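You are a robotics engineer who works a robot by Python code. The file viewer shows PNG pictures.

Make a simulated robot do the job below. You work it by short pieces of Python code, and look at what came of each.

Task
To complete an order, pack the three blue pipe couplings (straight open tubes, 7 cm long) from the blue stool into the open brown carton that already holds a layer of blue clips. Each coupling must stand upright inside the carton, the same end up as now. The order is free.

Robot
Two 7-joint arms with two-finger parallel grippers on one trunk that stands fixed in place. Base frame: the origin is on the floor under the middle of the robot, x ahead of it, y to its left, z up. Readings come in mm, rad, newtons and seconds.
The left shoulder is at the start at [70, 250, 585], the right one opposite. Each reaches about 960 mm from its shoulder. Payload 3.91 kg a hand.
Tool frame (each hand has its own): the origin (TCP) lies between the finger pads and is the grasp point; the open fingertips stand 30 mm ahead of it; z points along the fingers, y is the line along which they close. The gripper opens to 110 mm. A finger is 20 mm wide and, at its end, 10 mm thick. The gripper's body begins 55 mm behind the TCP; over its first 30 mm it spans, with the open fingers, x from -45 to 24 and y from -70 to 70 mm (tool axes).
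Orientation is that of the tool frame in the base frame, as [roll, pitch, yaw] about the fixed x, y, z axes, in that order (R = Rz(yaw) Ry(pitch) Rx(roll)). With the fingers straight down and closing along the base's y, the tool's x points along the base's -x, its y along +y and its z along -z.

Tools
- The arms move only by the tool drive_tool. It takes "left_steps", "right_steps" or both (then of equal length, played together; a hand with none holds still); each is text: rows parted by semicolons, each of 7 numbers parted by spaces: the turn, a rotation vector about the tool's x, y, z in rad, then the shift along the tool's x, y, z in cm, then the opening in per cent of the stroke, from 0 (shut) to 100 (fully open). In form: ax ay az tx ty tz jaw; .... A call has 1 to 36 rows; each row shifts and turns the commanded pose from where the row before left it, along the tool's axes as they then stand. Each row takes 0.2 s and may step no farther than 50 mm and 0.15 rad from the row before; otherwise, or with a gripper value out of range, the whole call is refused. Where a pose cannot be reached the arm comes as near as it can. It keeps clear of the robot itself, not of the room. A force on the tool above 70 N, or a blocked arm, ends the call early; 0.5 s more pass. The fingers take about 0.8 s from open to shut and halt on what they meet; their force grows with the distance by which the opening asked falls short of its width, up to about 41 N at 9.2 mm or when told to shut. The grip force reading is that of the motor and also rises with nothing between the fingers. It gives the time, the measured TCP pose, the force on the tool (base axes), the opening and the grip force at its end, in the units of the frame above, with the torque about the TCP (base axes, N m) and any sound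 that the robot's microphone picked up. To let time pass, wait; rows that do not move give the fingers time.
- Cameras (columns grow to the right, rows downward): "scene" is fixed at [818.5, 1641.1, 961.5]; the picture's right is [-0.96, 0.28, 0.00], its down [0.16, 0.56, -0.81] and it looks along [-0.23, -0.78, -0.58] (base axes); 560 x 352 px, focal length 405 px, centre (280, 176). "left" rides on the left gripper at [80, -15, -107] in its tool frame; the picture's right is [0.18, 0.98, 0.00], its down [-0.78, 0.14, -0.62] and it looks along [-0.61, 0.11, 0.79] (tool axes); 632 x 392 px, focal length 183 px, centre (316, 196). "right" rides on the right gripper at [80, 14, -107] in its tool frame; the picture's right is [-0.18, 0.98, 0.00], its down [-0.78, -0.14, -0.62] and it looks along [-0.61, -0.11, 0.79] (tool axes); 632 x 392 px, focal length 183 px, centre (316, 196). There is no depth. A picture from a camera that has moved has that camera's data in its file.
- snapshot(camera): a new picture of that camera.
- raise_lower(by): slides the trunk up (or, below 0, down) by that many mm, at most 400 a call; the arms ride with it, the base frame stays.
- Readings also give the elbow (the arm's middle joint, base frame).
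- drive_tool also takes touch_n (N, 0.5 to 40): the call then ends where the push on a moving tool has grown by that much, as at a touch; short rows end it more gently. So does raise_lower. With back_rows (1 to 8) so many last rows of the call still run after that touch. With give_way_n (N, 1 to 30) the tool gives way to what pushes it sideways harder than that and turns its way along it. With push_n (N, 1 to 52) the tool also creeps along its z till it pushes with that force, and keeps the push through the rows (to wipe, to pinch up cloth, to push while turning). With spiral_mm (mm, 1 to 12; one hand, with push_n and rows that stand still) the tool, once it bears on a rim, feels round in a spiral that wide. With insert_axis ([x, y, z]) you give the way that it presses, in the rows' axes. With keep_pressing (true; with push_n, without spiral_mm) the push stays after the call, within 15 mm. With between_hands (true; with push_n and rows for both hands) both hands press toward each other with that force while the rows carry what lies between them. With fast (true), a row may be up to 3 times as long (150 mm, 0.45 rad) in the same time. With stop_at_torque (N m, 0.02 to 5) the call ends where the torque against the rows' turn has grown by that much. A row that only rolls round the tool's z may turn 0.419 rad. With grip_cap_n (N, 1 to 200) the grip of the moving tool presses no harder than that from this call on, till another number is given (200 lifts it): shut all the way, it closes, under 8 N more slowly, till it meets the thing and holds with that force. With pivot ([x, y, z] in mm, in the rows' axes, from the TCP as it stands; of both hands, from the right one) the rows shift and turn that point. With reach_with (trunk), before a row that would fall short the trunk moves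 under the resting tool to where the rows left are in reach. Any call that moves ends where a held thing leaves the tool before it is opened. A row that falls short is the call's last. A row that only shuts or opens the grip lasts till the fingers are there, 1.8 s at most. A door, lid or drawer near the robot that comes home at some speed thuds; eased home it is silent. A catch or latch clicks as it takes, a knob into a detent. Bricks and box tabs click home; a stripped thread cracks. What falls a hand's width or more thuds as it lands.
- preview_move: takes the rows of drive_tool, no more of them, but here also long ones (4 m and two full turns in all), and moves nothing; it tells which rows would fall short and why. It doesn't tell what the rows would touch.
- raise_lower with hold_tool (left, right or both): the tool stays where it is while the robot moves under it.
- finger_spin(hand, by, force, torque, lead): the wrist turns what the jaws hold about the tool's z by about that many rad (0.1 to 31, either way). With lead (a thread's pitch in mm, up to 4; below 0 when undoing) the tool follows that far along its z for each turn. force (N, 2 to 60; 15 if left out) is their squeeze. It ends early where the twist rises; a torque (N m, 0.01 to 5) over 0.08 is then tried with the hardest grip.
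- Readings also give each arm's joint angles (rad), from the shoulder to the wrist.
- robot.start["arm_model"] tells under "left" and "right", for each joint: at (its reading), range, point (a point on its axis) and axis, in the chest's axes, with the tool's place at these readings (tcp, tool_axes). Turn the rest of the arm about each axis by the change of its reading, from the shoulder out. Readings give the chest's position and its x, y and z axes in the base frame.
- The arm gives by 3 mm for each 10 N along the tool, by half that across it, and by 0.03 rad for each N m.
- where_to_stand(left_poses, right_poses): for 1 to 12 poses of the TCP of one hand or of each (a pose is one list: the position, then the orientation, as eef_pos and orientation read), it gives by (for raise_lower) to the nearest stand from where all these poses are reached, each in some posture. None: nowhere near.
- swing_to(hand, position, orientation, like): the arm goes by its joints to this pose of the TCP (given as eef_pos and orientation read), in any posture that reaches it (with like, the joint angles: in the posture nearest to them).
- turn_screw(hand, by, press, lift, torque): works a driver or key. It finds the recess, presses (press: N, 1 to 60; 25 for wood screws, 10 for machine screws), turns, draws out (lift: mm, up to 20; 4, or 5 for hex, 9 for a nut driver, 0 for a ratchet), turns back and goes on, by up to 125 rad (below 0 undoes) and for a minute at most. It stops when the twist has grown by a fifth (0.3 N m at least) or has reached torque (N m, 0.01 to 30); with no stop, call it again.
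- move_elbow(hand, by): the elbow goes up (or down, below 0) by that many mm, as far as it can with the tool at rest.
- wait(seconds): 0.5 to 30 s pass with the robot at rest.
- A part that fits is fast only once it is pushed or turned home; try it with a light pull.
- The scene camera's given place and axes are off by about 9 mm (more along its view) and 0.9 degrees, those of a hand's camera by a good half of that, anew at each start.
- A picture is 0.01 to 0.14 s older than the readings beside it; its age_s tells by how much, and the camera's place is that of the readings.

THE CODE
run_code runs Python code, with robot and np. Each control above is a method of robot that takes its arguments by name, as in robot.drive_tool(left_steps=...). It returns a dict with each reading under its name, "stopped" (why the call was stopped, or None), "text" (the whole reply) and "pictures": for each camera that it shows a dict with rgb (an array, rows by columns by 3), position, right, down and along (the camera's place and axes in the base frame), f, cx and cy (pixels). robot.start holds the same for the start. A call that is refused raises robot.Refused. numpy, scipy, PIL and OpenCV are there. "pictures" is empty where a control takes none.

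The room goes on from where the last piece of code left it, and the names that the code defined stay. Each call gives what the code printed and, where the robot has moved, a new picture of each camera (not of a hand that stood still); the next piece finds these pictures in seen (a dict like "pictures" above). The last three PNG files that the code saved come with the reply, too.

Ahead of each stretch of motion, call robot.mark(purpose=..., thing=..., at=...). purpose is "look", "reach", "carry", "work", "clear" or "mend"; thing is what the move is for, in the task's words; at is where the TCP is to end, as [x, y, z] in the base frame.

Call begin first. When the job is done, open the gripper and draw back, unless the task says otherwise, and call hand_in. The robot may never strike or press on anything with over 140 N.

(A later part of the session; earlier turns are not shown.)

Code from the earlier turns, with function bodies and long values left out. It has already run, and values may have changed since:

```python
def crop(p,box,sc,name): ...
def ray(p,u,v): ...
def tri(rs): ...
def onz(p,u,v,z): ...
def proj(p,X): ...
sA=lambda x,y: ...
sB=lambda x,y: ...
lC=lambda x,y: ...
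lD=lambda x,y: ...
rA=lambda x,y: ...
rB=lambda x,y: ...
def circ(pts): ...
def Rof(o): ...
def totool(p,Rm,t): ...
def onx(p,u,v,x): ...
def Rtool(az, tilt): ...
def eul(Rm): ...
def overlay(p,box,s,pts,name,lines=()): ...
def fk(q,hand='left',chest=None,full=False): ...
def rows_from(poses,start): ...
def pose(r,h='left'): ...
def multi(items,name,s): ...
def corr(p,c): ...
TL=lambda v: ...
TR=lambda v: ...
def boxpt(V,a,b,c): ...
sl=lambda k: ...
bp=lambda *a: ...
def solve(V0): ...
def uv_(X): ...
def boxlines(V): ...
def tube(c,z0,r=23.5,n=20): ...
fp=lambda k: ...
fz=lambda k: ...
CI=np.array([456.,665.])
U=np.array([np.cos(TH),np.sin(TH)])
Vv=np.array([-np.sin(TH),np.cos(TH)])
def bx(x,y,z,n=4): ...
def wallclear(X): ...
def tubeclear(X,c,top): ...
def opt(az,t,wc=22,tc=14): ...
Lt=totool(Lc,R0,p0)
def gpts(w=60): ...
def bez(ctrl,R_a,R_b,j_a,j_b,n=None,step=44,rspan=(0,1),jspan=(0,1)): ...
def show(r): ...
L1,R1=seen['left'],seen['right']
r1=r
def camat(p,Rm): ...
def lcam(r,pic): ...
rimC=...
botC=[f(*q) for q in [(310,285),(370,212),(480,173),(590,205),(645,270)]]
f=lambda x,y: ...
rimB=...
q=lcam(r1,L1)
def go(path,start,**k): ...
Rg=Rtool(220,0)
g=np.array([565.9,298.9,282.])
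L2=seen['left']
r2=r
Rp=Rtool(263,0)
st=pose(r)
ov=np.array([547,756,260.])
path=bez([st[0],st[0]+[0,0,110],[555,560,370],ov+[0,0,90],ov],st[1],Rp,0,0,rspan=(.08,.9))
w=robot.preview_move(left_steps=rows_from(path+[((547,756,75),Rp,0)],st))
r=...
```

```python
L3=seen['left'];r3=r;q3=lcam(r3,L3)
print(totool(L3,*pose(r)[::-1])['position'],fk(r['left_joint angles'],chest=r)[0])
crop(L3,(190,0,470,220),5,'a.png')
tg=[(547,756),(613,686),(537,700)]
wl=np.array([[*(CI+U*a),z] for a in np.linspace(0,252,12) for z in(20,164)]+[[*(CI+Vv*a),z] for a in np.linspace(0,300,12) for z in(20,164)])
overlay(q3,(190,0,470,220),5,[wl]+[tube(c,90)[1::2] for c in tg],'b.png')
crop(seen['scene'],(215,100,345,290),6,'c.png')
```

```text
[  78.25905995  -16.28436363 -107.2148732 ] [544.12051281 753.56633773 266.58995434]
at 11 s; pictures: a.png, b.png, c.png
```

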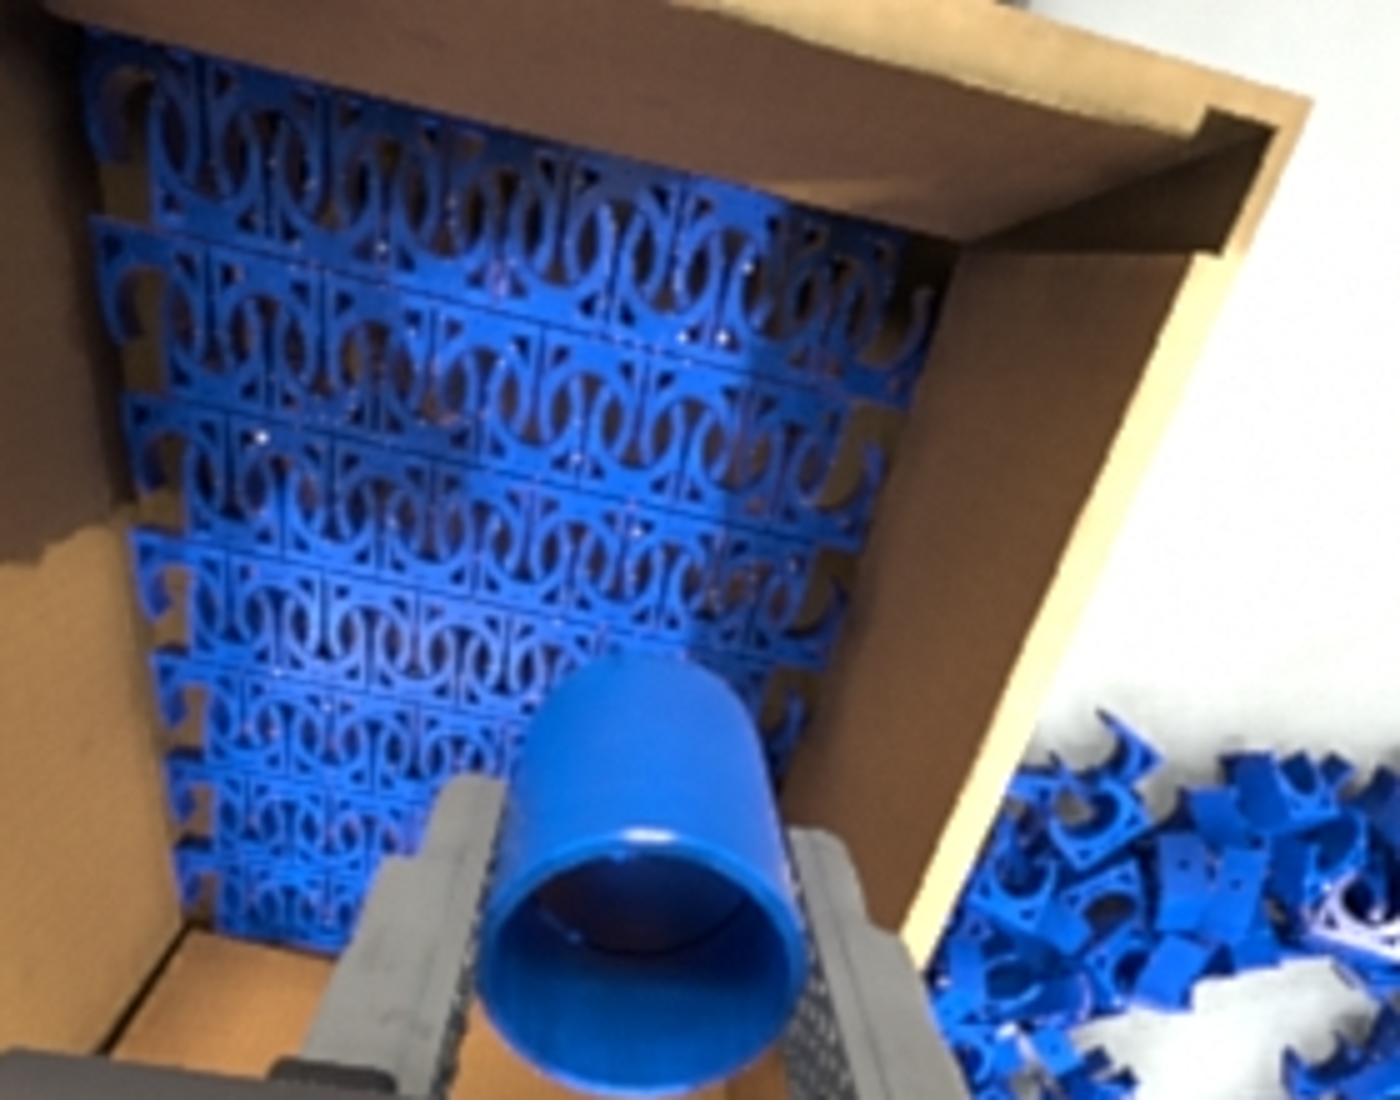

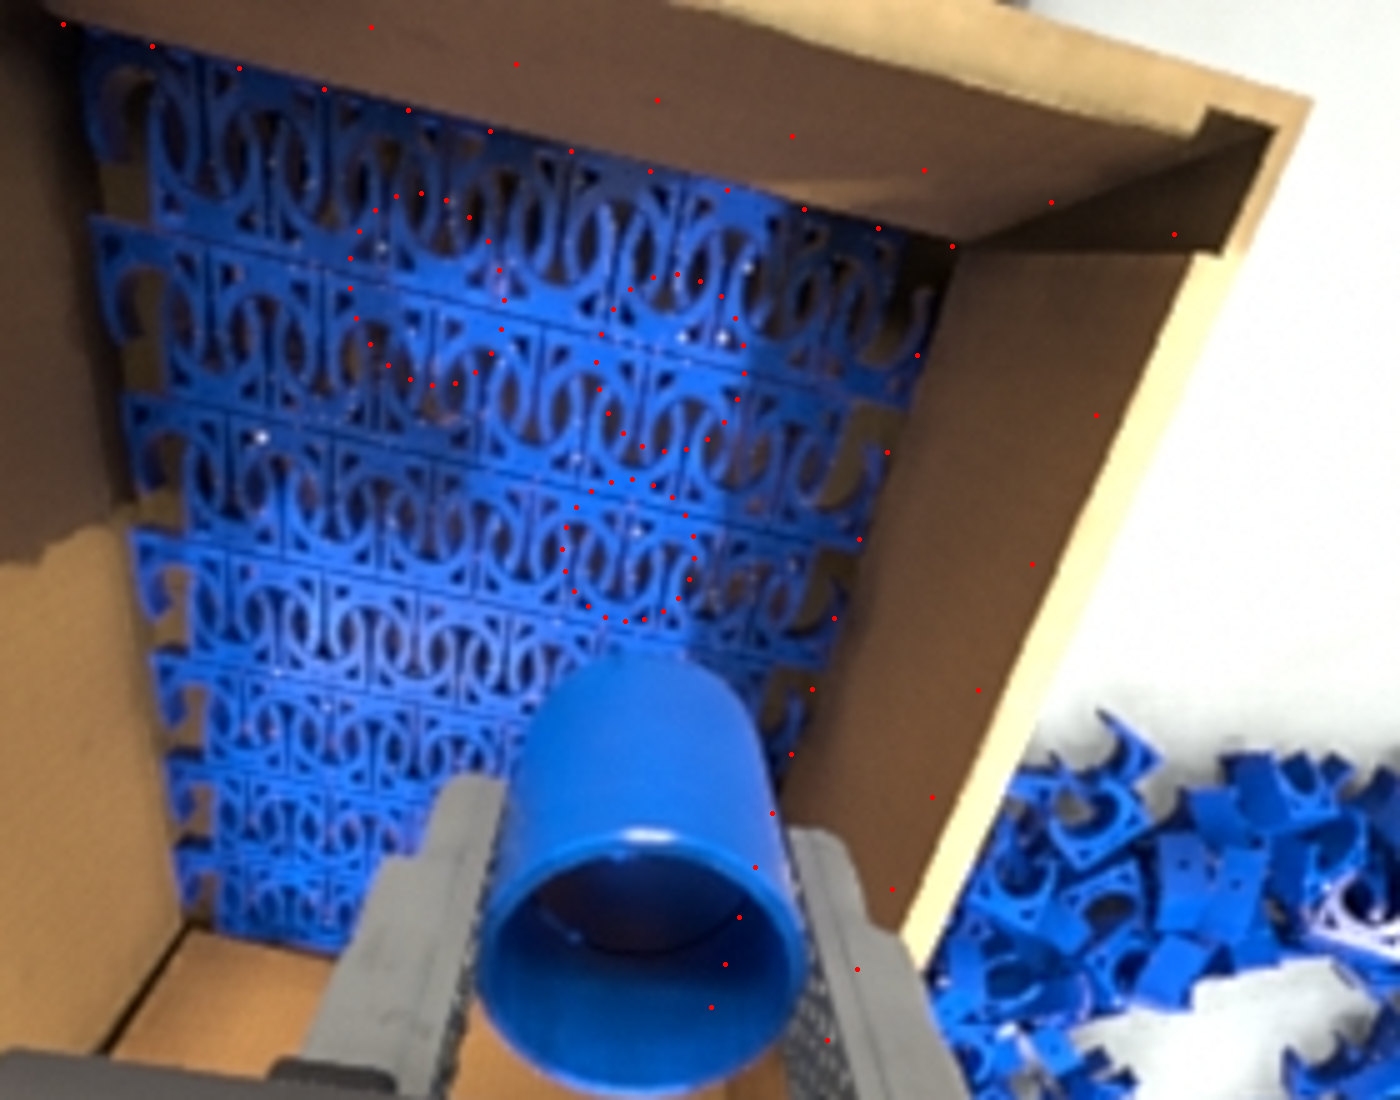

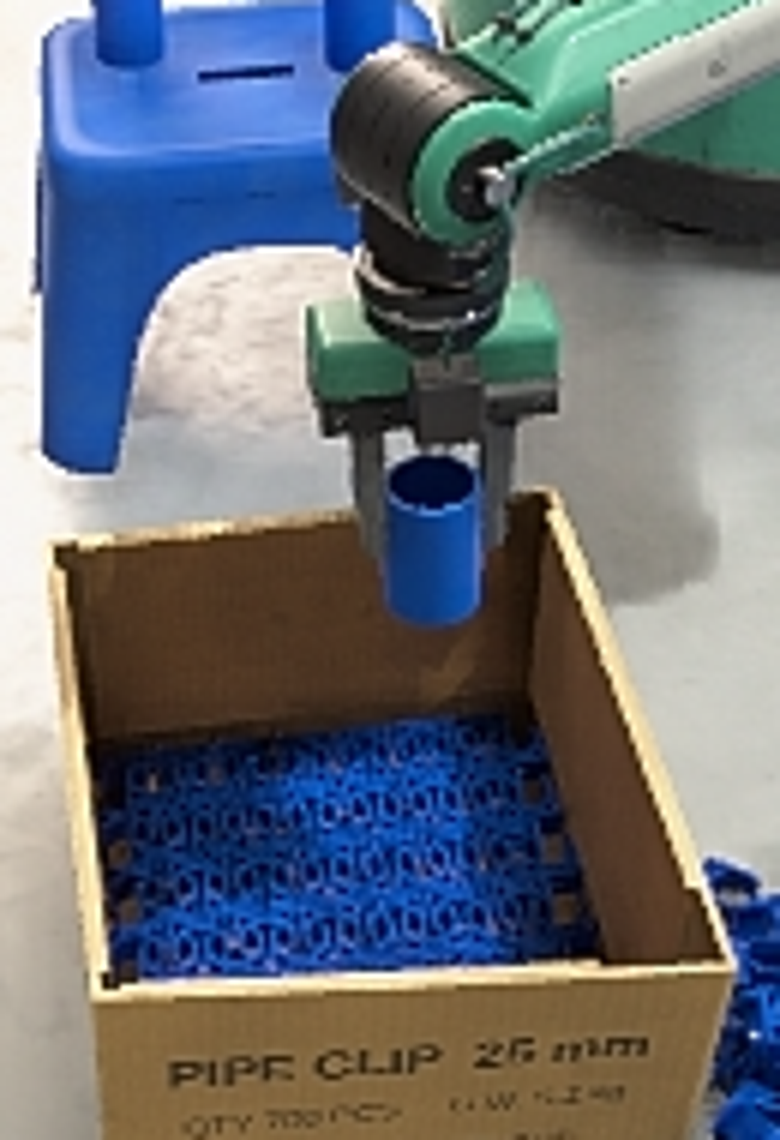

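```python
st=pose(r);P1=np.array([548,758.])
r=go(bez([st[0],[*P1,200],[*P1,100]],st[1],Rp,0,0,step=40),st);show(r)
if r['stopped'] is None:
    st=pose(r)
    r=go([((*P1,z),Rp,0) for z in np.arange(st[0][2]-4,72,-3.)],st,touch_n=3);show(r);print(r['text'][:300])
```

```text
{'stopped': None, 'clock': 12.5, 'left_eef_pos': [548.4, 761.2, 98.4], 'left_orientation': [3.141, 0.001, -1.698], 'left_force': [0.9, -0.5, -0.3], 'left_opening': 46.0, 'left_finger_force': 20.1, 'left_joint angles': [0.873, 0.993, -1.068, 0.567, 1.461, -1.206, 0.942], 'chest position': [3.1, 1.1, 565.7], 'right_eef_pos': [536.6, -91.3, 486.4]}
{'stopped': "stopped in row 6 (left hand): the force on the tool changed by as much as was asked; the commanded pose now lies on the row's line, as far along as the tool got", 'clock': 14.2, 'left_eef_pos': [550.1, 755.1, 83.9], 'left_orientation': [-3.141, 0.001, -1.688], 'left_force': [0.7, -0.3, -0.3], 'left_opening': 46.0, 'left_finger_force': 19.5, 'left_joint angles': [0.864, 0.965, -1.063, 0.531, 1.459, -1.19, 0.939], 'chest position': [3.2, 1.1, 565.6], 'right_eef_pos': [536.6, -91.3, 486.4]}
clock: 14.2
left_eef_pos: [550.1, 755.1, 83.9]
left_orientation: [-3.141, 0.001, -1.688]
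left_force: [0.7, -0.3, -0.3]
left_wrist_torque: [0.01, 0.01, -0.01]
left_opening: 46.0
left_finger_force: 19.5
left_joint angles: [0.864, 0.965, -1.063, 0.531, 1.459, -1.19, 0.939]
left_elbow: [259.5, 569.8, 41
at 14 s; pictures: scene, left
```

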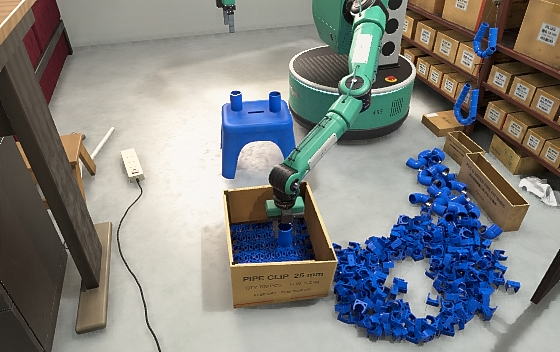

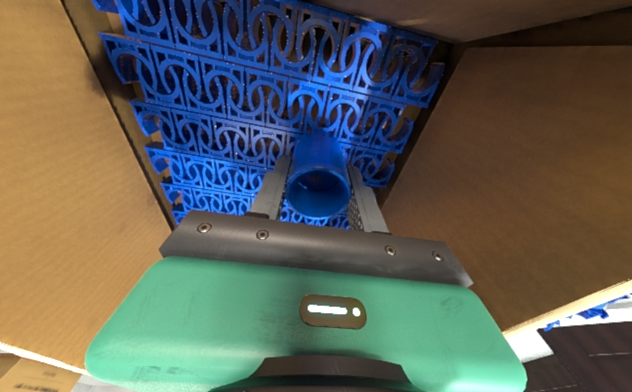

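```python
import cv2
L4=seen['left'];r4=r;q4=lcam(r4,L4)
def ortho(q,z,xs,ys):
    X,Y=np.meshgrid(xs,ys);uv=proj(q,np.stack([X.ravel(),Y.ravel(),np.full(X.size,z)],1)).reshape(*X.shape,2).astype(np.float32)-.5
    return cv2.remap(q['rgb'],uv[...,0],uv[...,1],cv2.INTER_CUBIC)
xs,ys=np.arange(490,690,.5),np.arange(675,725,.5)
for z in (10,14,17,20,23,26,30):
    a=ortho(q3,z,np.arange(482,698,.5),np.arange(667,733,.5))[...,2].astype(np.float32);b=cv2.GaussianBlur(ortho(q4,z,xs,ys)[...,2].astype(np.float32),(0,0),1.5)
    hp=lambda m:m-cv2.GaussianBlur(m,(0,0),12)
    m=cv2.matchTemplate(hp(a),hp(b),cv2.TM_CCOEFF_NORMED);print(z,m.max().round(3),(np.array(np.unravel_index(m.argmax(),m.shape))-16)/2)
for rr in (r1,r2,r3,r4): print(fk(rr['left_joint angles'],chest=r2)[0].round(1),rr['left_eef_pos'])
multi([(L2,(270,115,370,230)),(L4,(270,115,370,230))],'a.png',7)
```

```text
10 0.756 [-1. -1.]
14 0.855 [-0.5 -0.5]
17 0.884 [-0.5 -0.5]
20 0.854 [ 0.  -0.5]
23 0.78 [ 0.  -0.5]
26 0.67 [ 0.  -0.5]
30 0.535 [ 0.5 -0.5]
[565.7 298.2 349. ] [566.1, 299.0, 345.0]
[565.7 297.4 287.2] [565.7, 299.1, 284.3]
[543.7 753.8 268.7] [542.8, 754.1, 262.2]
[551.  754.9  89. ] [550.1, 755.1, 83.9]
at 14 s; pictures: a.png
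```

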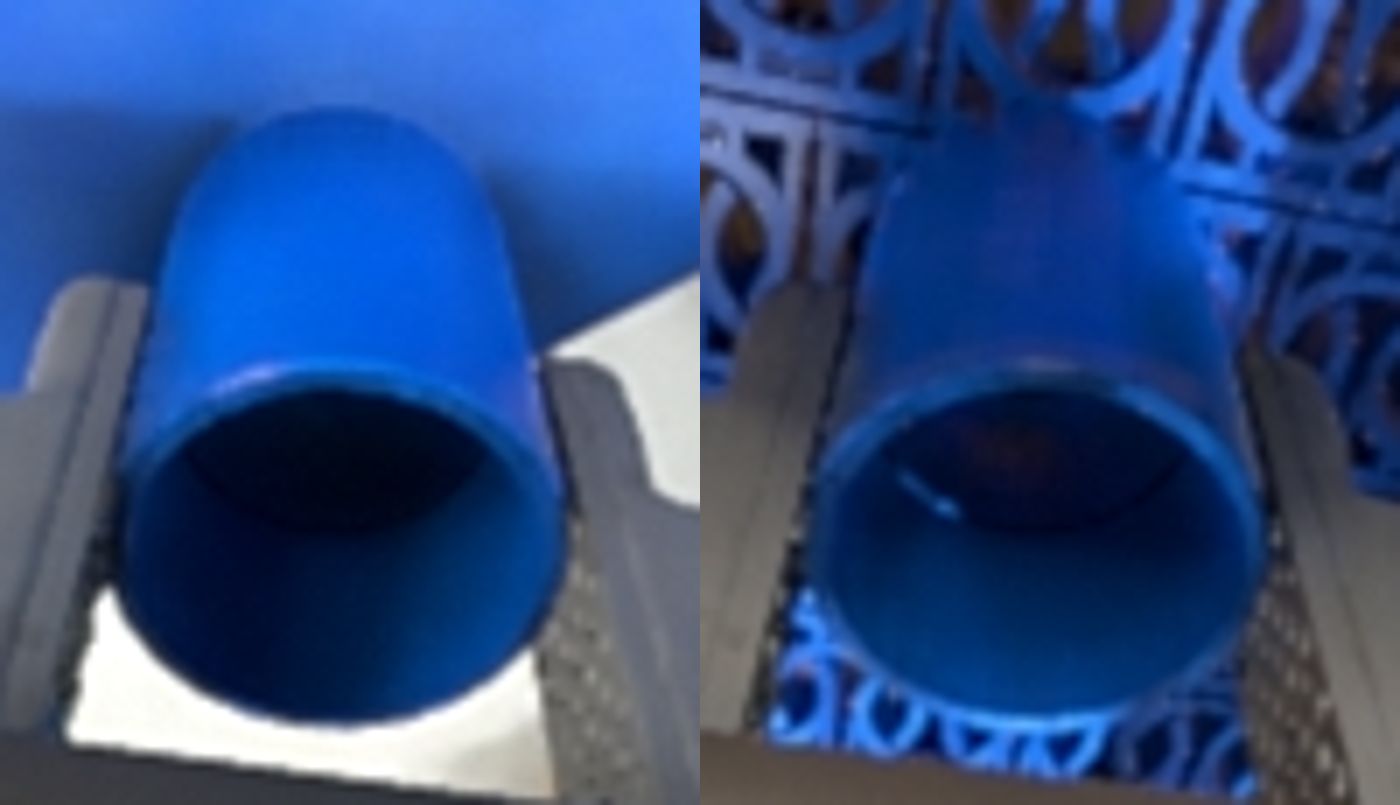

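```python
def release(r,name,ztop=235):
    st=pose(r);up=np.array([*st[0][:2],ztop])
    robot.mark(purpose='clear',thing=name,at=up.tolist())
    path=[(st[0],st[1],55)]+bez([st[0],up],st[1],st[1],55,55,step=40)
    return go(path,st)
r=release(r,'first blue pipe coupling');show(r);r5=r;L5=r['pictures']['left']
crop(L5,(190,0,470,220),4,'a.png')
if r['stopped'] is None:
    A=np.array([432.5,234.5]);st=pose(r);pre=np.array([*A,345]);Rg=Rtool(205,0)
    robot.mark(purpose='reach',thing='second blue pipe coupling',at=[*A.tolist(),283.])
    path=bez([st[0],st[0]+[-5,-40,100],[440,290,430],pre],st[1],Rg,55,72,rspan=(.05,.9),jspan=(.1,.8))
    w=robot.preview_move(left_steps=rows_from(path+[((*A,282),Rg,70)],st));print(len(path),w['text'])
    if 'every row is in reach' in w['text']:
        r=go(path,st);show(r);r6=r;L6=r['pictures']['left']
        overlay(lcam(r,L6),(270,95,370,195),10,[tube(A,288)],'b.png')
```

```text
{'stopped': None, 'clock': 16.3, 'left_eef_pos': [550.0, 755.5, 234.9], 'left_orientation': [3.141, -0.001, -1.688], 'left_force': [-1.3, 0.2, 0.0], 'left_opening': 61.0, 'left_finger_force': 0.0, 'left_joint angles': [0.962, 1.196, -1.002, 0.909, 1.407, -1.433, 1.117], 'chest position': [3.1, 1.1, 565.6], 'right_eef_pos': [536.6, -91.2, 486.4]}
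Traceback (most recent call last):
  File "code22", line 7, in <module>
    r=release(r,'first blue pipe coupling');show(r);r5=r;L5=r['pictures']['left']
                                                            ~~~~~~~~~~~~~^^^^^^^^
KeyError: 'left'
at 16 s; pictures: scene, left
```

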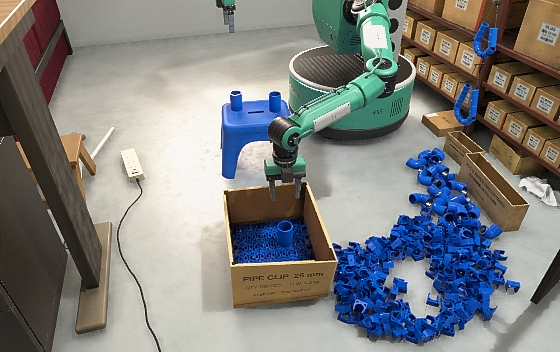

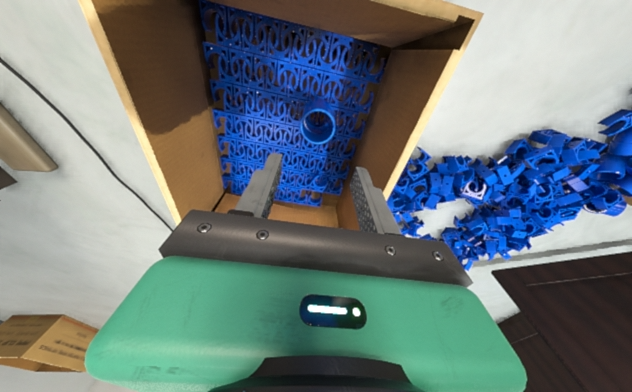

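```python
L5=seen['left']
overlay(lcam(r5,L5),(270,75,370,175),8,[tube((550,755.3),87)],'a.png')
A=np.array([432.5,234.5]);st=pose(r);pre=np.array([*A,345]);Rg=Rtool(205,0)
robot.mark(purpose='reach',thing='second blue pipe coupling',at=[*A.tolist(),283.])
path=bez([st[0],st[0]+[-5,-40,100],[440,290,430],pre],st[1],Rg,55,72,rspan=(.05,.9),jspan=(.1,.8))
w=robot.preview_move(left_steps=rows_from(path+[((*A,282),Rg,70)],st));print(len(path),w['text'])
if 'every row is in reach' in w['text']:
    r=go(path,st);show(r);r6=r;L6=robot.snapshot(camera='left')['pictures']['left']
    overlay(lcam(r,L6),(270,95,370,195),10,[tube(A,288)],'b.png')
```

```text
15 every row is in reach
{'stopped': None, 'clock': 20.3, 'left_eef_pos': [432.3, 234.8, 343.3], 'left_orientation': [-3.142, 0.001, -2.707], 'left_force': [-0.3, -1.0, 0.1], 'left_opening': 78.9, 'left_finger_force': 0.1, 'left_joint angles': [1.077, 0.962, -1.1, 2.272, 1.388, -1.789, 1.658], 'chest position': [1.6, 0.5, 564.4], 'right_eef_pos': [536.6, -91.6, 486.3]}
at 20 s; pictures: scene, left, a.png, b.png
```

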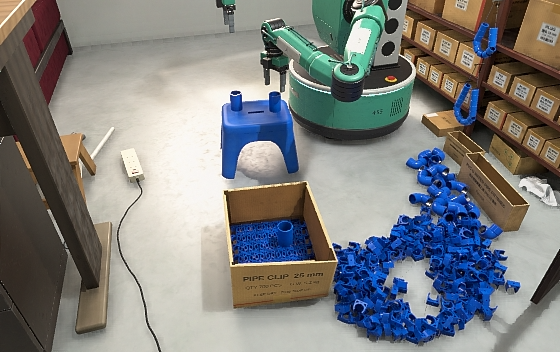

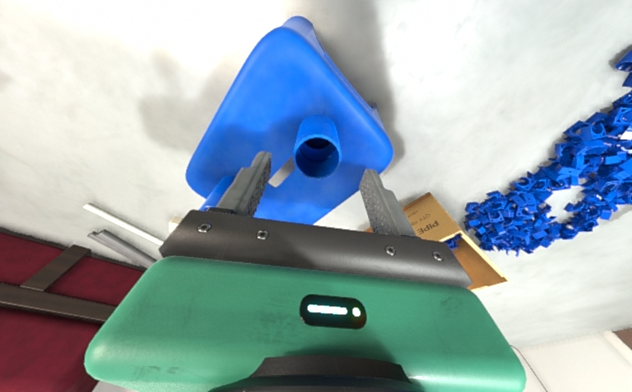

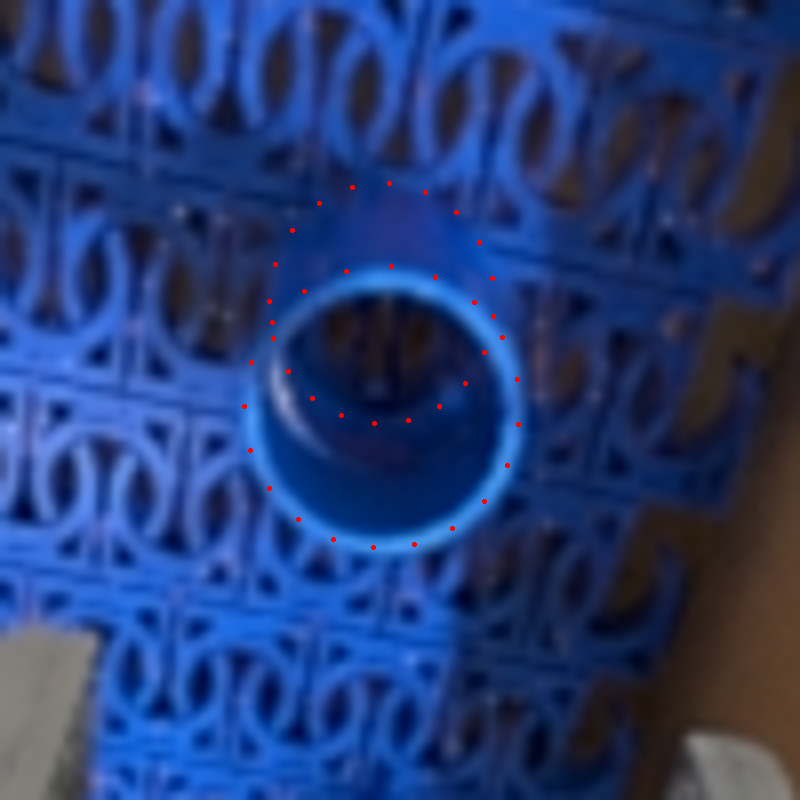

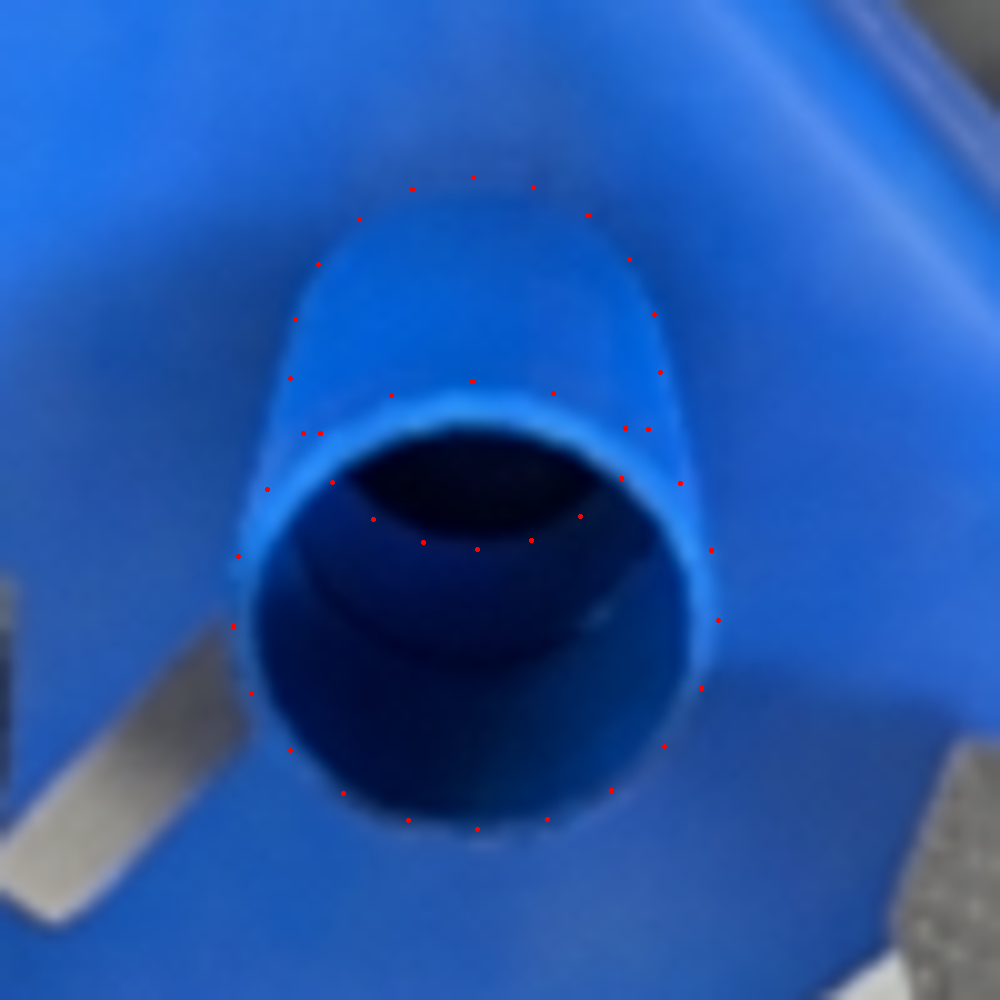

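```python
def grasp(r,xy,Rg):
    st=pose(r);g=np.array([*xy,282.5])
    return go(bez([st[0],g],st[1],Rg,72,66,n=4)+[(g,Rg,66),(g,Rg,0)],st,grip_cap_n=20)
r=grasp(r,(433.4,234.7),Rg);show(r);r7=r
P2=CI+157*U+42*Vv;print(P2)
if r['stopped'] is None and 44<r['left_opening']<48:
    robot.mark(purpose='carry',thing='second blue pipe coupling',at=[*P2.round(1).tolist(),84.])
    st=pose(r);ov=np.array([*P2,262.])
    path=bez([st[0],st[0]+[0,0,110],[520,520,370],ov+[0,0,100],ov],st[1],Rp,0,0,rspan=(.08,.9))
    w=robot.preview_move(left_steps=rows_from(path+[((*P2,75),Rp,0)],st));print(len(path),w['text'])
    if 'every row is in reach' in w['text']:
        r=go(path,st);show(r);r8=r;L8=robot.snapshot(camera='left')['pictures']['left']
        overlay(lcam(r,L8),(220,0,460,225),5,[wl,tube(P2,87),tube((550,755.3),87)],'a.png')
```

```text
{'stopped': None, 'clock': 23.0, 'left_eef_pos': [433.0, 234.0, 284.4], 'left_orientation': [-3.142, 0.001, -2.705], 'left_force': [0.3, 1.0, 0.0], 'left_opening': 47.2, 'left_finger_force': 16.2, 'left_joint angles': [0.974, 0.965, -1.159, 2.241, 1.248, -1.696, 1.62], 'chest position': [1.6, 0.5, 564.4], 'right_eef_pos': [536.6, -91.5, 486.4]}
[617.01137256 687.09836888]
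15 every row is in reach
{'stopped': None, 'clock': 27.2, 'left_eef_pos': [615.6, 688.5, 259.0], 'left_orientation': [-3.141, 0.0, -1.693], 'left_force': [0.5, 0.3, -0.1], 'left_opening': 47.2, 'left_finger_force': 16.5, 'left_joint angles': [1.073, 1.072, -1.011, 0.925, 1.318, -1.518, 1.241], 'chest position': [1.6, 1.9, 565.6], 'right_eef_pos': [536.6, -91.3, 486.4]}
at 27 s; pictures: scene, left, a.png
```

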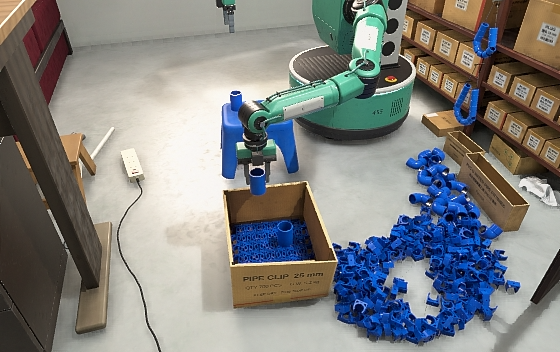

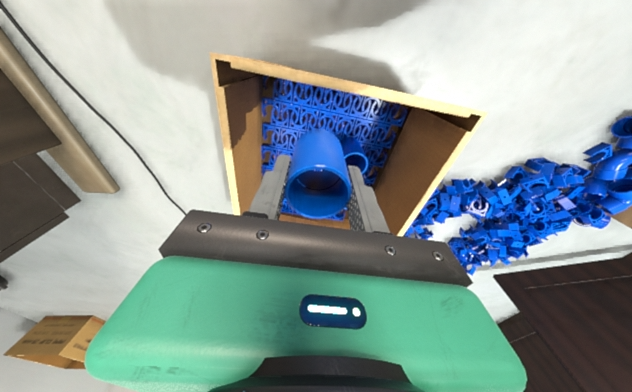

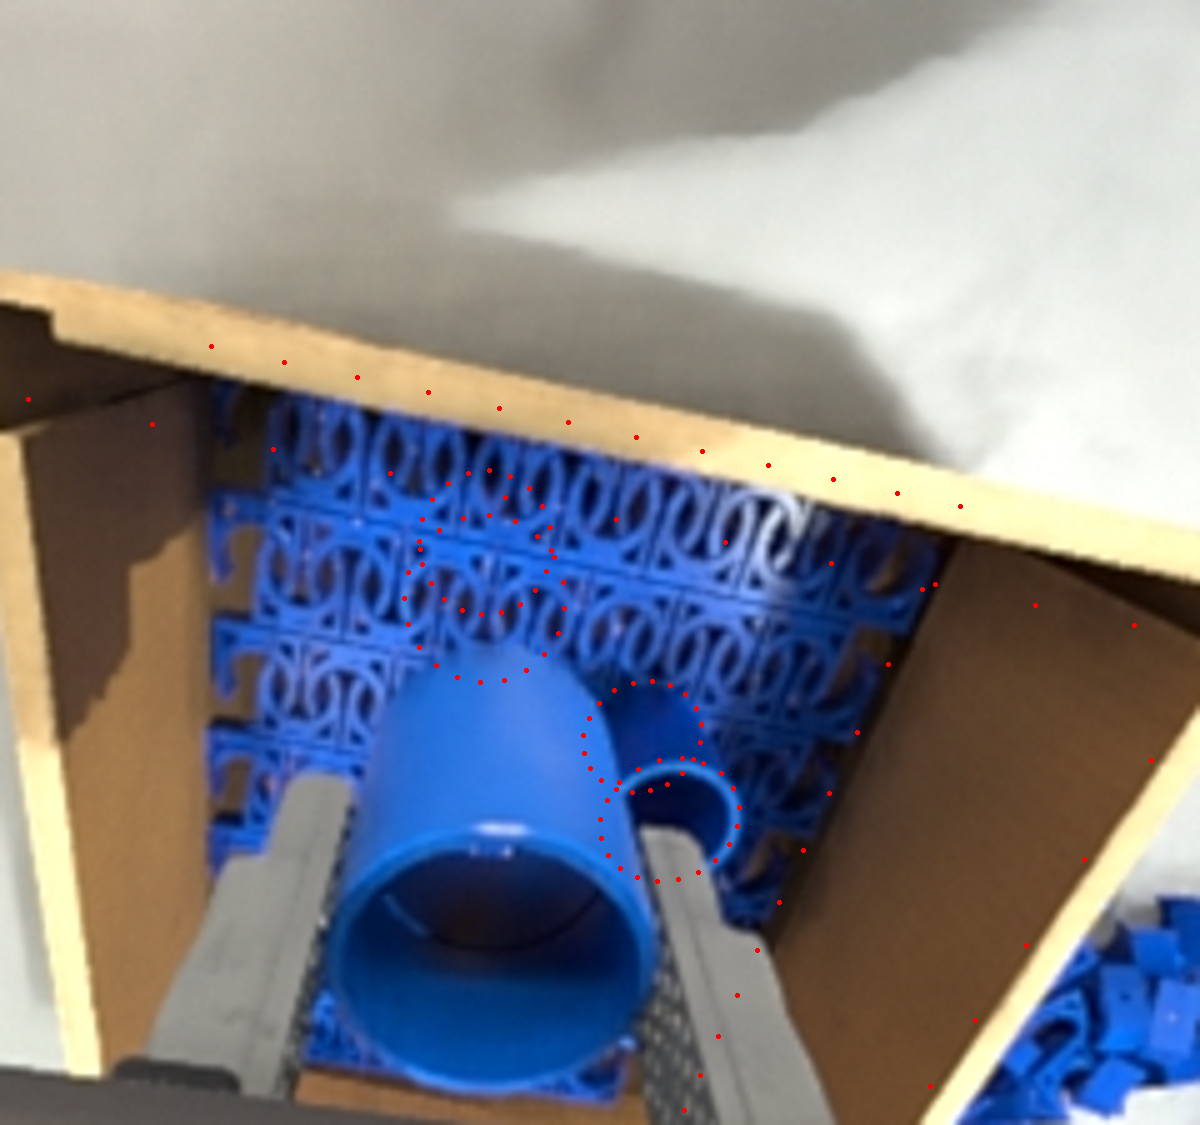

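```python
def lower(r,Pn):
    st=pose(r)
    r=go(bez([st[0],[*Pn,200],[*Pn,96]],st[1],Rp,0,0,step=40),st);show(r)
    if r['stopped'] is None:
        st=pose(r)
        r=go([((*st[0][:2],z),st[1],0) for z in np.arange(st[0][2]-3,76,-2.5)],st,touch_n=3);show(r)
    return r
r=lower(r,P2);r9=r
```

```text
{'stopped': None, 'clock': 28.9, 'left_eef_pos': [618.1, 688.2, 96.5], 'left_orientation': [-3.141, 0.0, -1.693], 'left_force': [-0.2, 0.1, -0.7], 'left_opening': 47.2, 'left_finger_force': 17.5, 'left_joint angles': [0.939, 0.853, -1.033, 0.548, 1.328, -1.246, 1.072], 'chest position': [2.5, 0.4, 567.0], 'right_eef_pos': [536.6, -91.3, 486.4]}
{'stopped': "stopped in row 7 (left hand): the force on the tool changed by as much as was asked; the commanded pose now lies on the row's line, as far along as the tool got", 'clock': 30.8, 'left_eef_pos': [618.6, 686.5, 85.2], 'left_orientation': [3.14, 0.0, -1.693], 'left_force': [-0.2, 0.9, -0.1], 'left_opening': 47.2, 'left_finger_force': 16.9, 'left_joint angles': [0.941, 0.819, -1.028, 0.482, 1.325, -1.229, 1.038], 'chest position': [2.5, 0.4, 566.9], 'right_eef_pos': [536.6, -91.3, 486.3]}
at 31 s; pictures: scene, left
```

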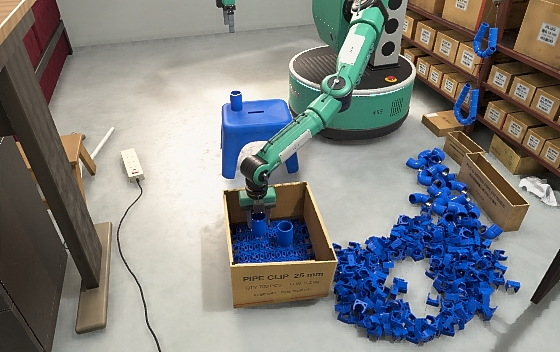

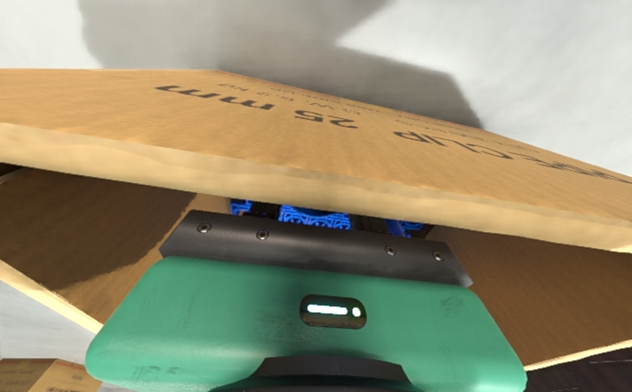

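```python
r=release(r,'second blue pipe coupling');show(r);r10=r;L10=robot.snapshot(camera='left')['pictures']['left']
overlay(lcam(r10,L10),(270,75,400,195),8,[tube((550,755.3),87),tube(r9['left_eef_pos'][:2],87)],'a.png')
if r['stopped'] is None:
    B=np.array([576.5,180]);st=pose(r);pre=np.array([*B,345]);Rg=Rtool(215,0)
    robot.mark(purpose='reach',thing='third blue pipe coupling',at=[*B.tolist(),283.])
    path=bez([st[0],st[0]+[-3,-40,100],[578,235,425],pre],st[1],Rg,55,72,rspan=(.05,.9),jspan=(.1,.8))
    w=robot.preview_move(left_steps=rows_from(path+[((*B,282),Rg,70)],st));print(len(path),w['text'])
    if 'every row is in reach' in w['text']:
        r=go(path,st);show(r);r11=r;L11=robot.snapshot(camera='left')['pictures']['left']
        overlay(lcam(r,L11),(270,95,370,195),10,[tube(B,288)],'b.png')
```

```text
{'stopped': None, 'clock': 32.9, 'left_eef_pos': [616.9, 685.9, 235.7], 'left_orientation': [3.14, -0.002, -1.693], 'left_force': [0.5, -0.3, 1.0], 'left_opening': 60.2, 'left_finger_force': 0.1, 'left_joint angles': [1.047, 1.049, -1.021, 0.894, 1.321, -1.478, 1.234], 'chest position': [2.4, 0.5, 566.8], 'right_eef_pos': [536.6, -91.2, 486.3]}
15 every row is in reach
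{'stopped': None, 'clock': 36.9, 'left_eef_pos': [578.5, 181.5, 345.2], 'left_orientation': [3.141, 0.001, -2.532], 'left_force': [-0.1, 0.6, -0.9], 'left_opening': 78.1, 'left_finger_force': 0.0, 'left_joint angles': [1.246, 0.681, -1.218, 1.799, 1.349, -1.765, 1.66], 'chest position': [1.5, 0.2, 567.2], 'right_eef_pos': [536.6, -91.7, 486.3]}
at 37 s; pictures: scene, left, a.png, b.png
```

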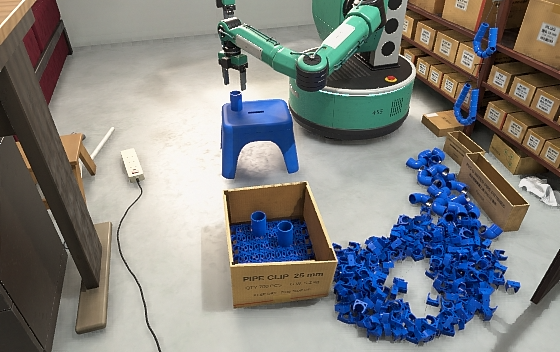

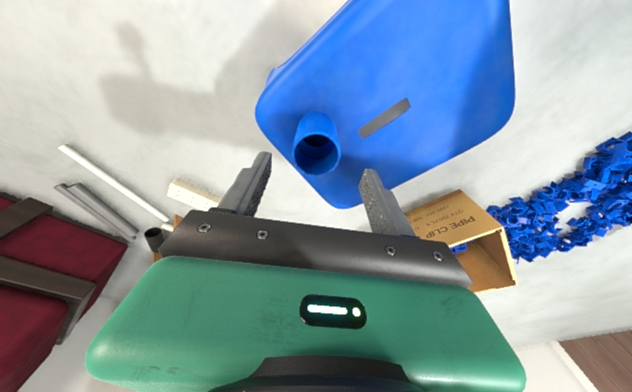

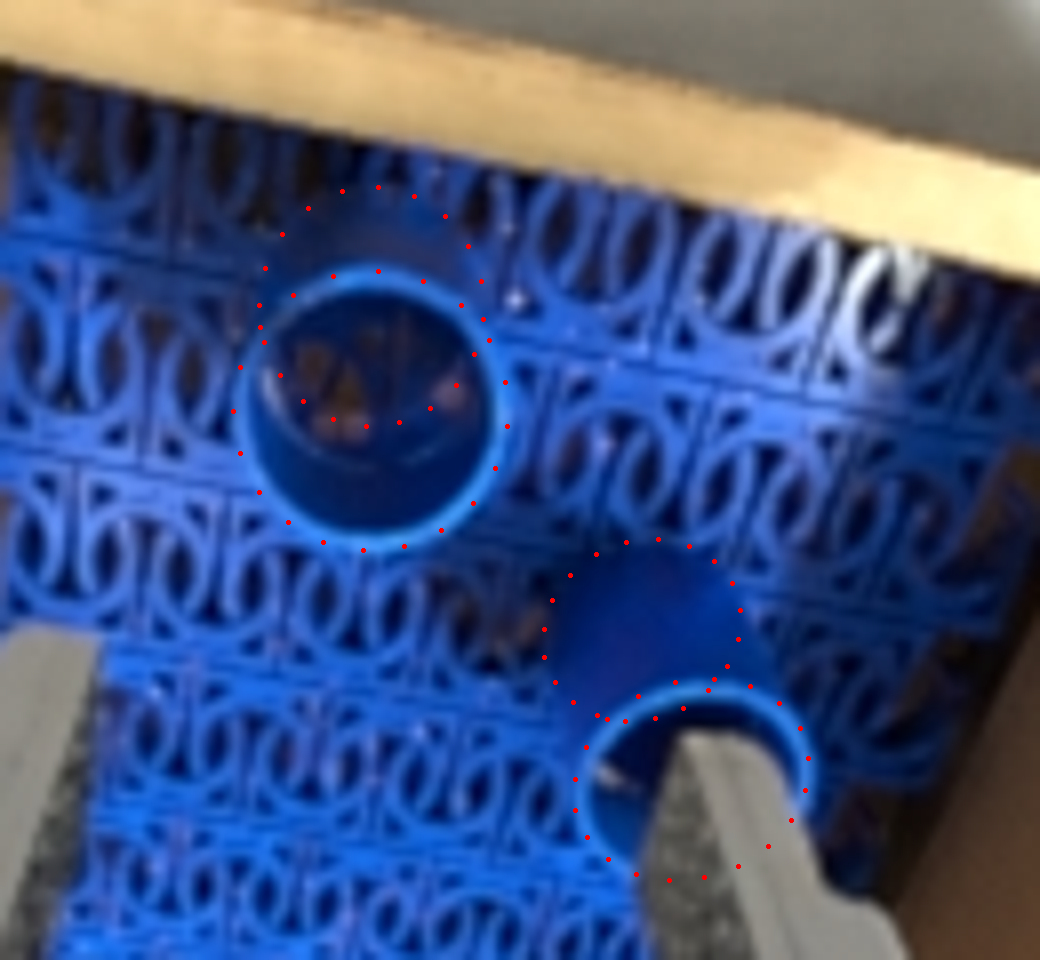

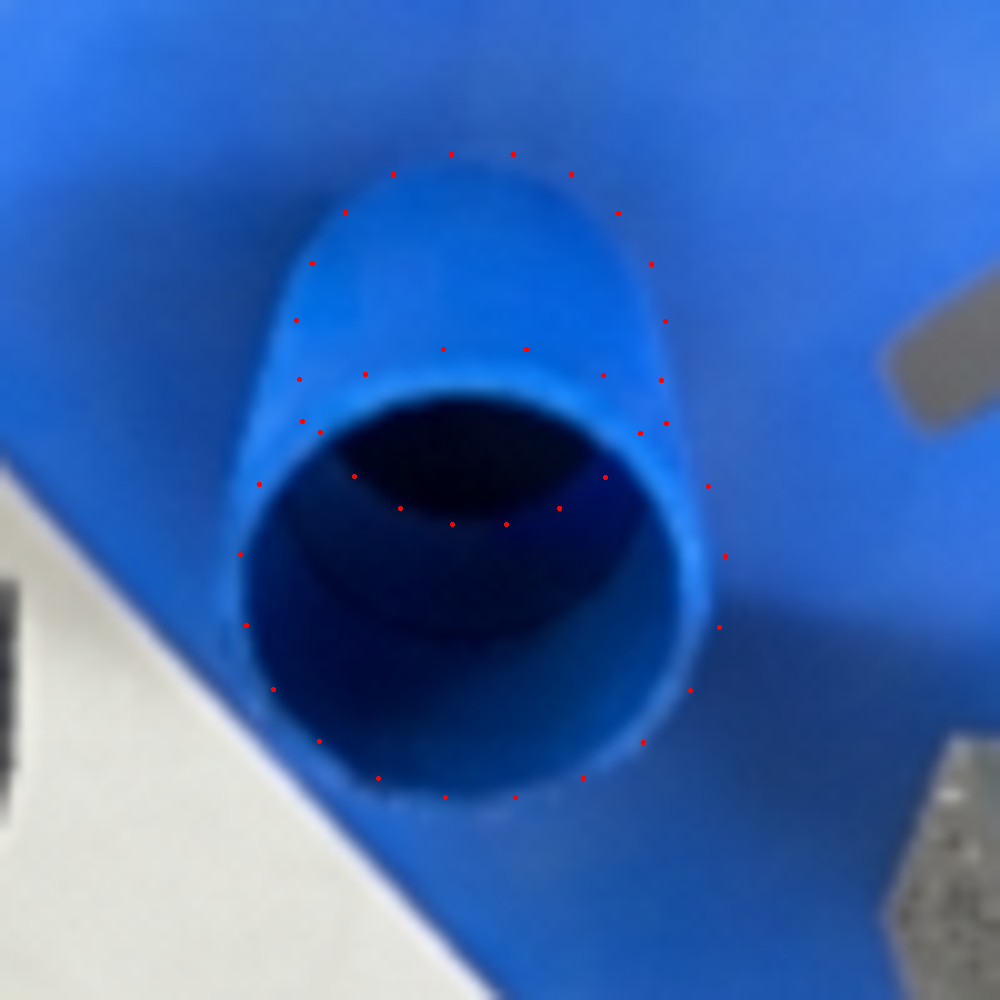

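```python
r=grasp(r,(578.3,179.6),Rg);show(r);r12=r
P3=CI+74*U+39*Vv;print(P3)
if r['stopped'] is None and 44<r['left_opening']<48.5:
    robot.mark(purpose='carry',thing='third blue pipe coupling',at=[*P3.round(1).tolist(),84.])
    st=pose(r);ov=np.array([*P3,262.])
    path=bez([st[0],st[0]+[0,0,110],[550,520,370],ov+[0,0,100],ov],st[1],Rp,0,0,rspan=(.08,.9))
    w=robot.preview_move(left_steps=rows_from(path+[((*P3,75),Rp,0)],st));print(len(path),w['text'])
    if 'every row is in reach' in w['text']:
        r=go(path,st);show(r);r13=r;L13=robot.snapshot(camera='left')['pictures']['left']
        overlay(lcam(r,L13),(220,40,460,225),5,[wl,tube(P3,87),tube((550,755.3),87),tube(r9['left_eef_pos'][:2],87)],'a.png')
```

```text
{'stopped': None, 'clock': 39.4, 'left_eef_pos': [577.6, 179.1, 282.2], 'left_orientation': [3.14, -0.003, -2.531], 'left_force': [-1.1, -0.5, 0.6], 'left_opening': 46.2, 'left_finger_force': 17.7, 'left_joint angles': [1.155, 0.675, -1.255, 1.773, 1.262, -1.676, 1.639], 'chest position': [1.4, 0.2, 567.2], 'right_eef_pos': [536.6, -91.6, 486.3]}
[534.28494198 694.46977875]
16 every row is in reach
{'stopped': None, 'clock': 43.6, 'left_eef_pos': [533.4, 694.5, 261.2], 'left_orientation': [-3.134, 0.002, -1.695], 'left_force': [-0.8, -0.2, 0.3], 'left_opening': 46.6, 'left_finger_force': 18.0, 'left_joint angles': [1.005, 1.33, -1.138, 1.243, 1.485, -1.407, 1.339], 'chest position': [3.2, 0.9, 567.0], 'right_eef_pos': [536.6, -91.3, 486.4]}
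at 44 s; pictures: scene, left, a.png
```

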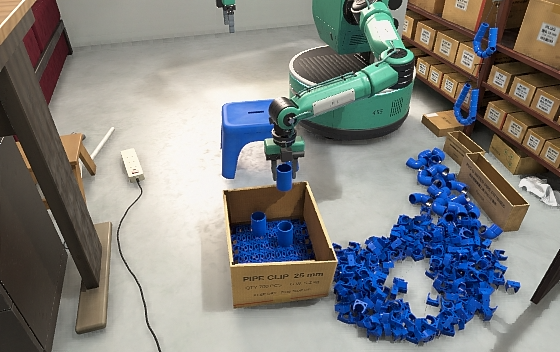

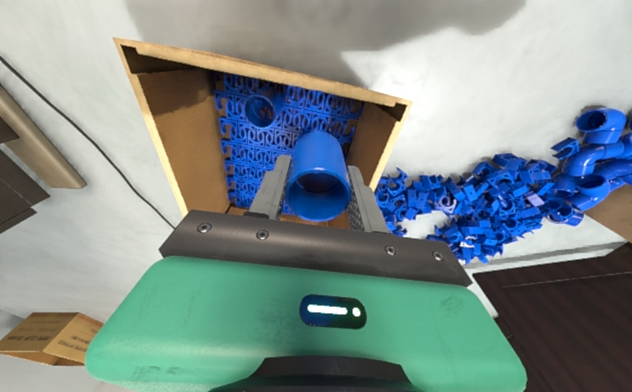

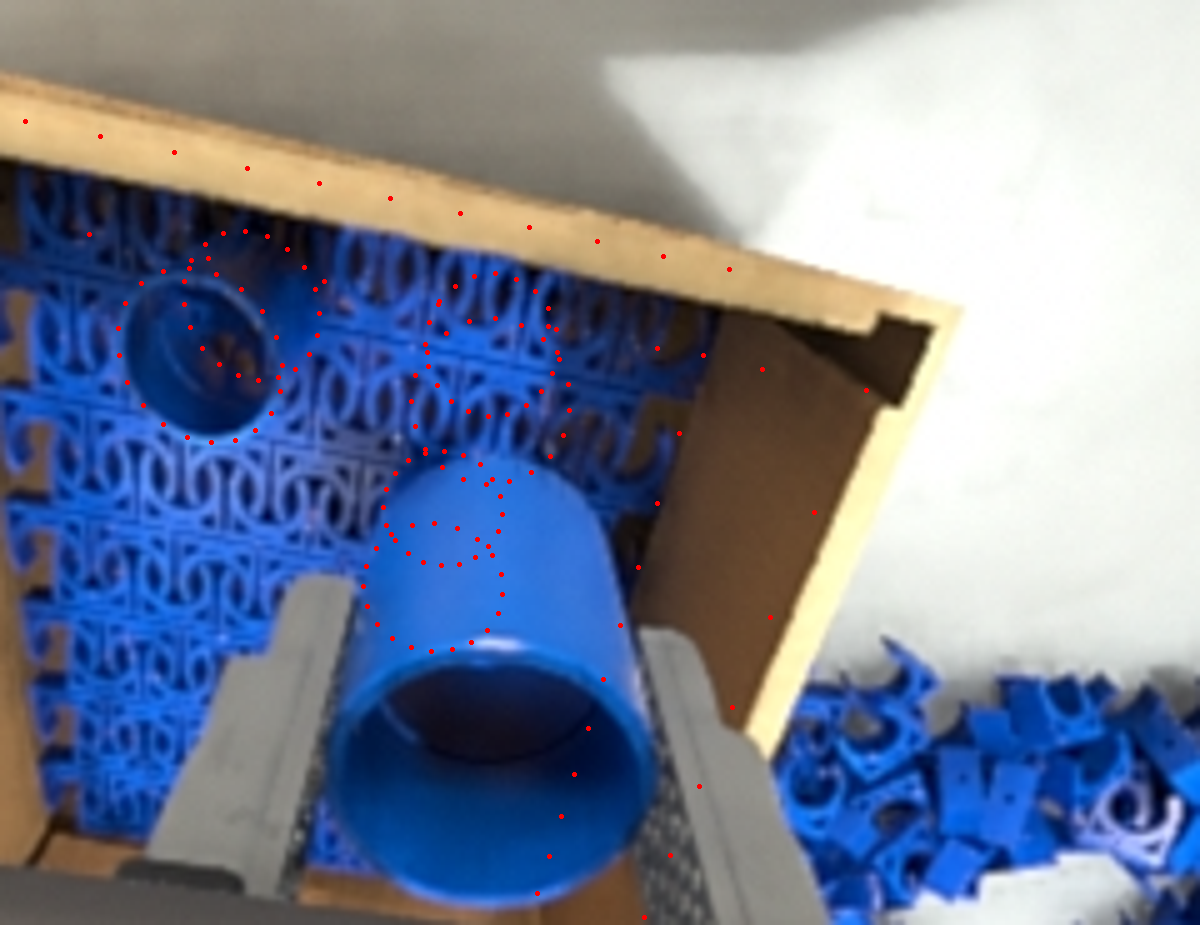

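```python
r=lower(r,P3);r14=r
crop(robot.snapshot(camera='scene')['pictures']['scene'],(215,140,345,290),7,'a.png')
```

```text
{'stopped': None, 'clock': 45.3, 'left_eef_pos': [532.6, 696.3, 96.4], 'left_orientation': [3.133, -0.002, -1.693], 'left_force': [0.7, -1.0, -0.6], 'left_opening': 46.6, 'left_finger_force': 17.6, 'left_joint angles': [0.827, 1.14, -1.216, 0.97, 1.511, -1.138, 1.237], 'chest position': [3.3, 0.9, 566.8], 'right_eef_pos': [537.9, -90.7, 486.7]}
{'stopped': "stopped in row 7 (left hand): the force on the tool changed by as much as was asked; the commanded pose now lies on the row's line, as far along as the tool got", 'clock': 47.1, 'left_eef_pos': [533.9, 694.5, 83.6], 'left_orientation': [3.133, -0.002, -1.693], 'left_force': [-0.2, 0.1, -0.5], 'left_opening': 46.6, 'left_finger_force': 17.9, 'left_joint angles': [0.817, 1.115, -1.213, 0.939, 1.51, -1.124, 1.225], 'chest position': [3.3, 0.9, 566.7], 'right_eef_pos': [537.9, -90.6, 486.5]}
at 47 s; pictures: scene, left, a.png
```

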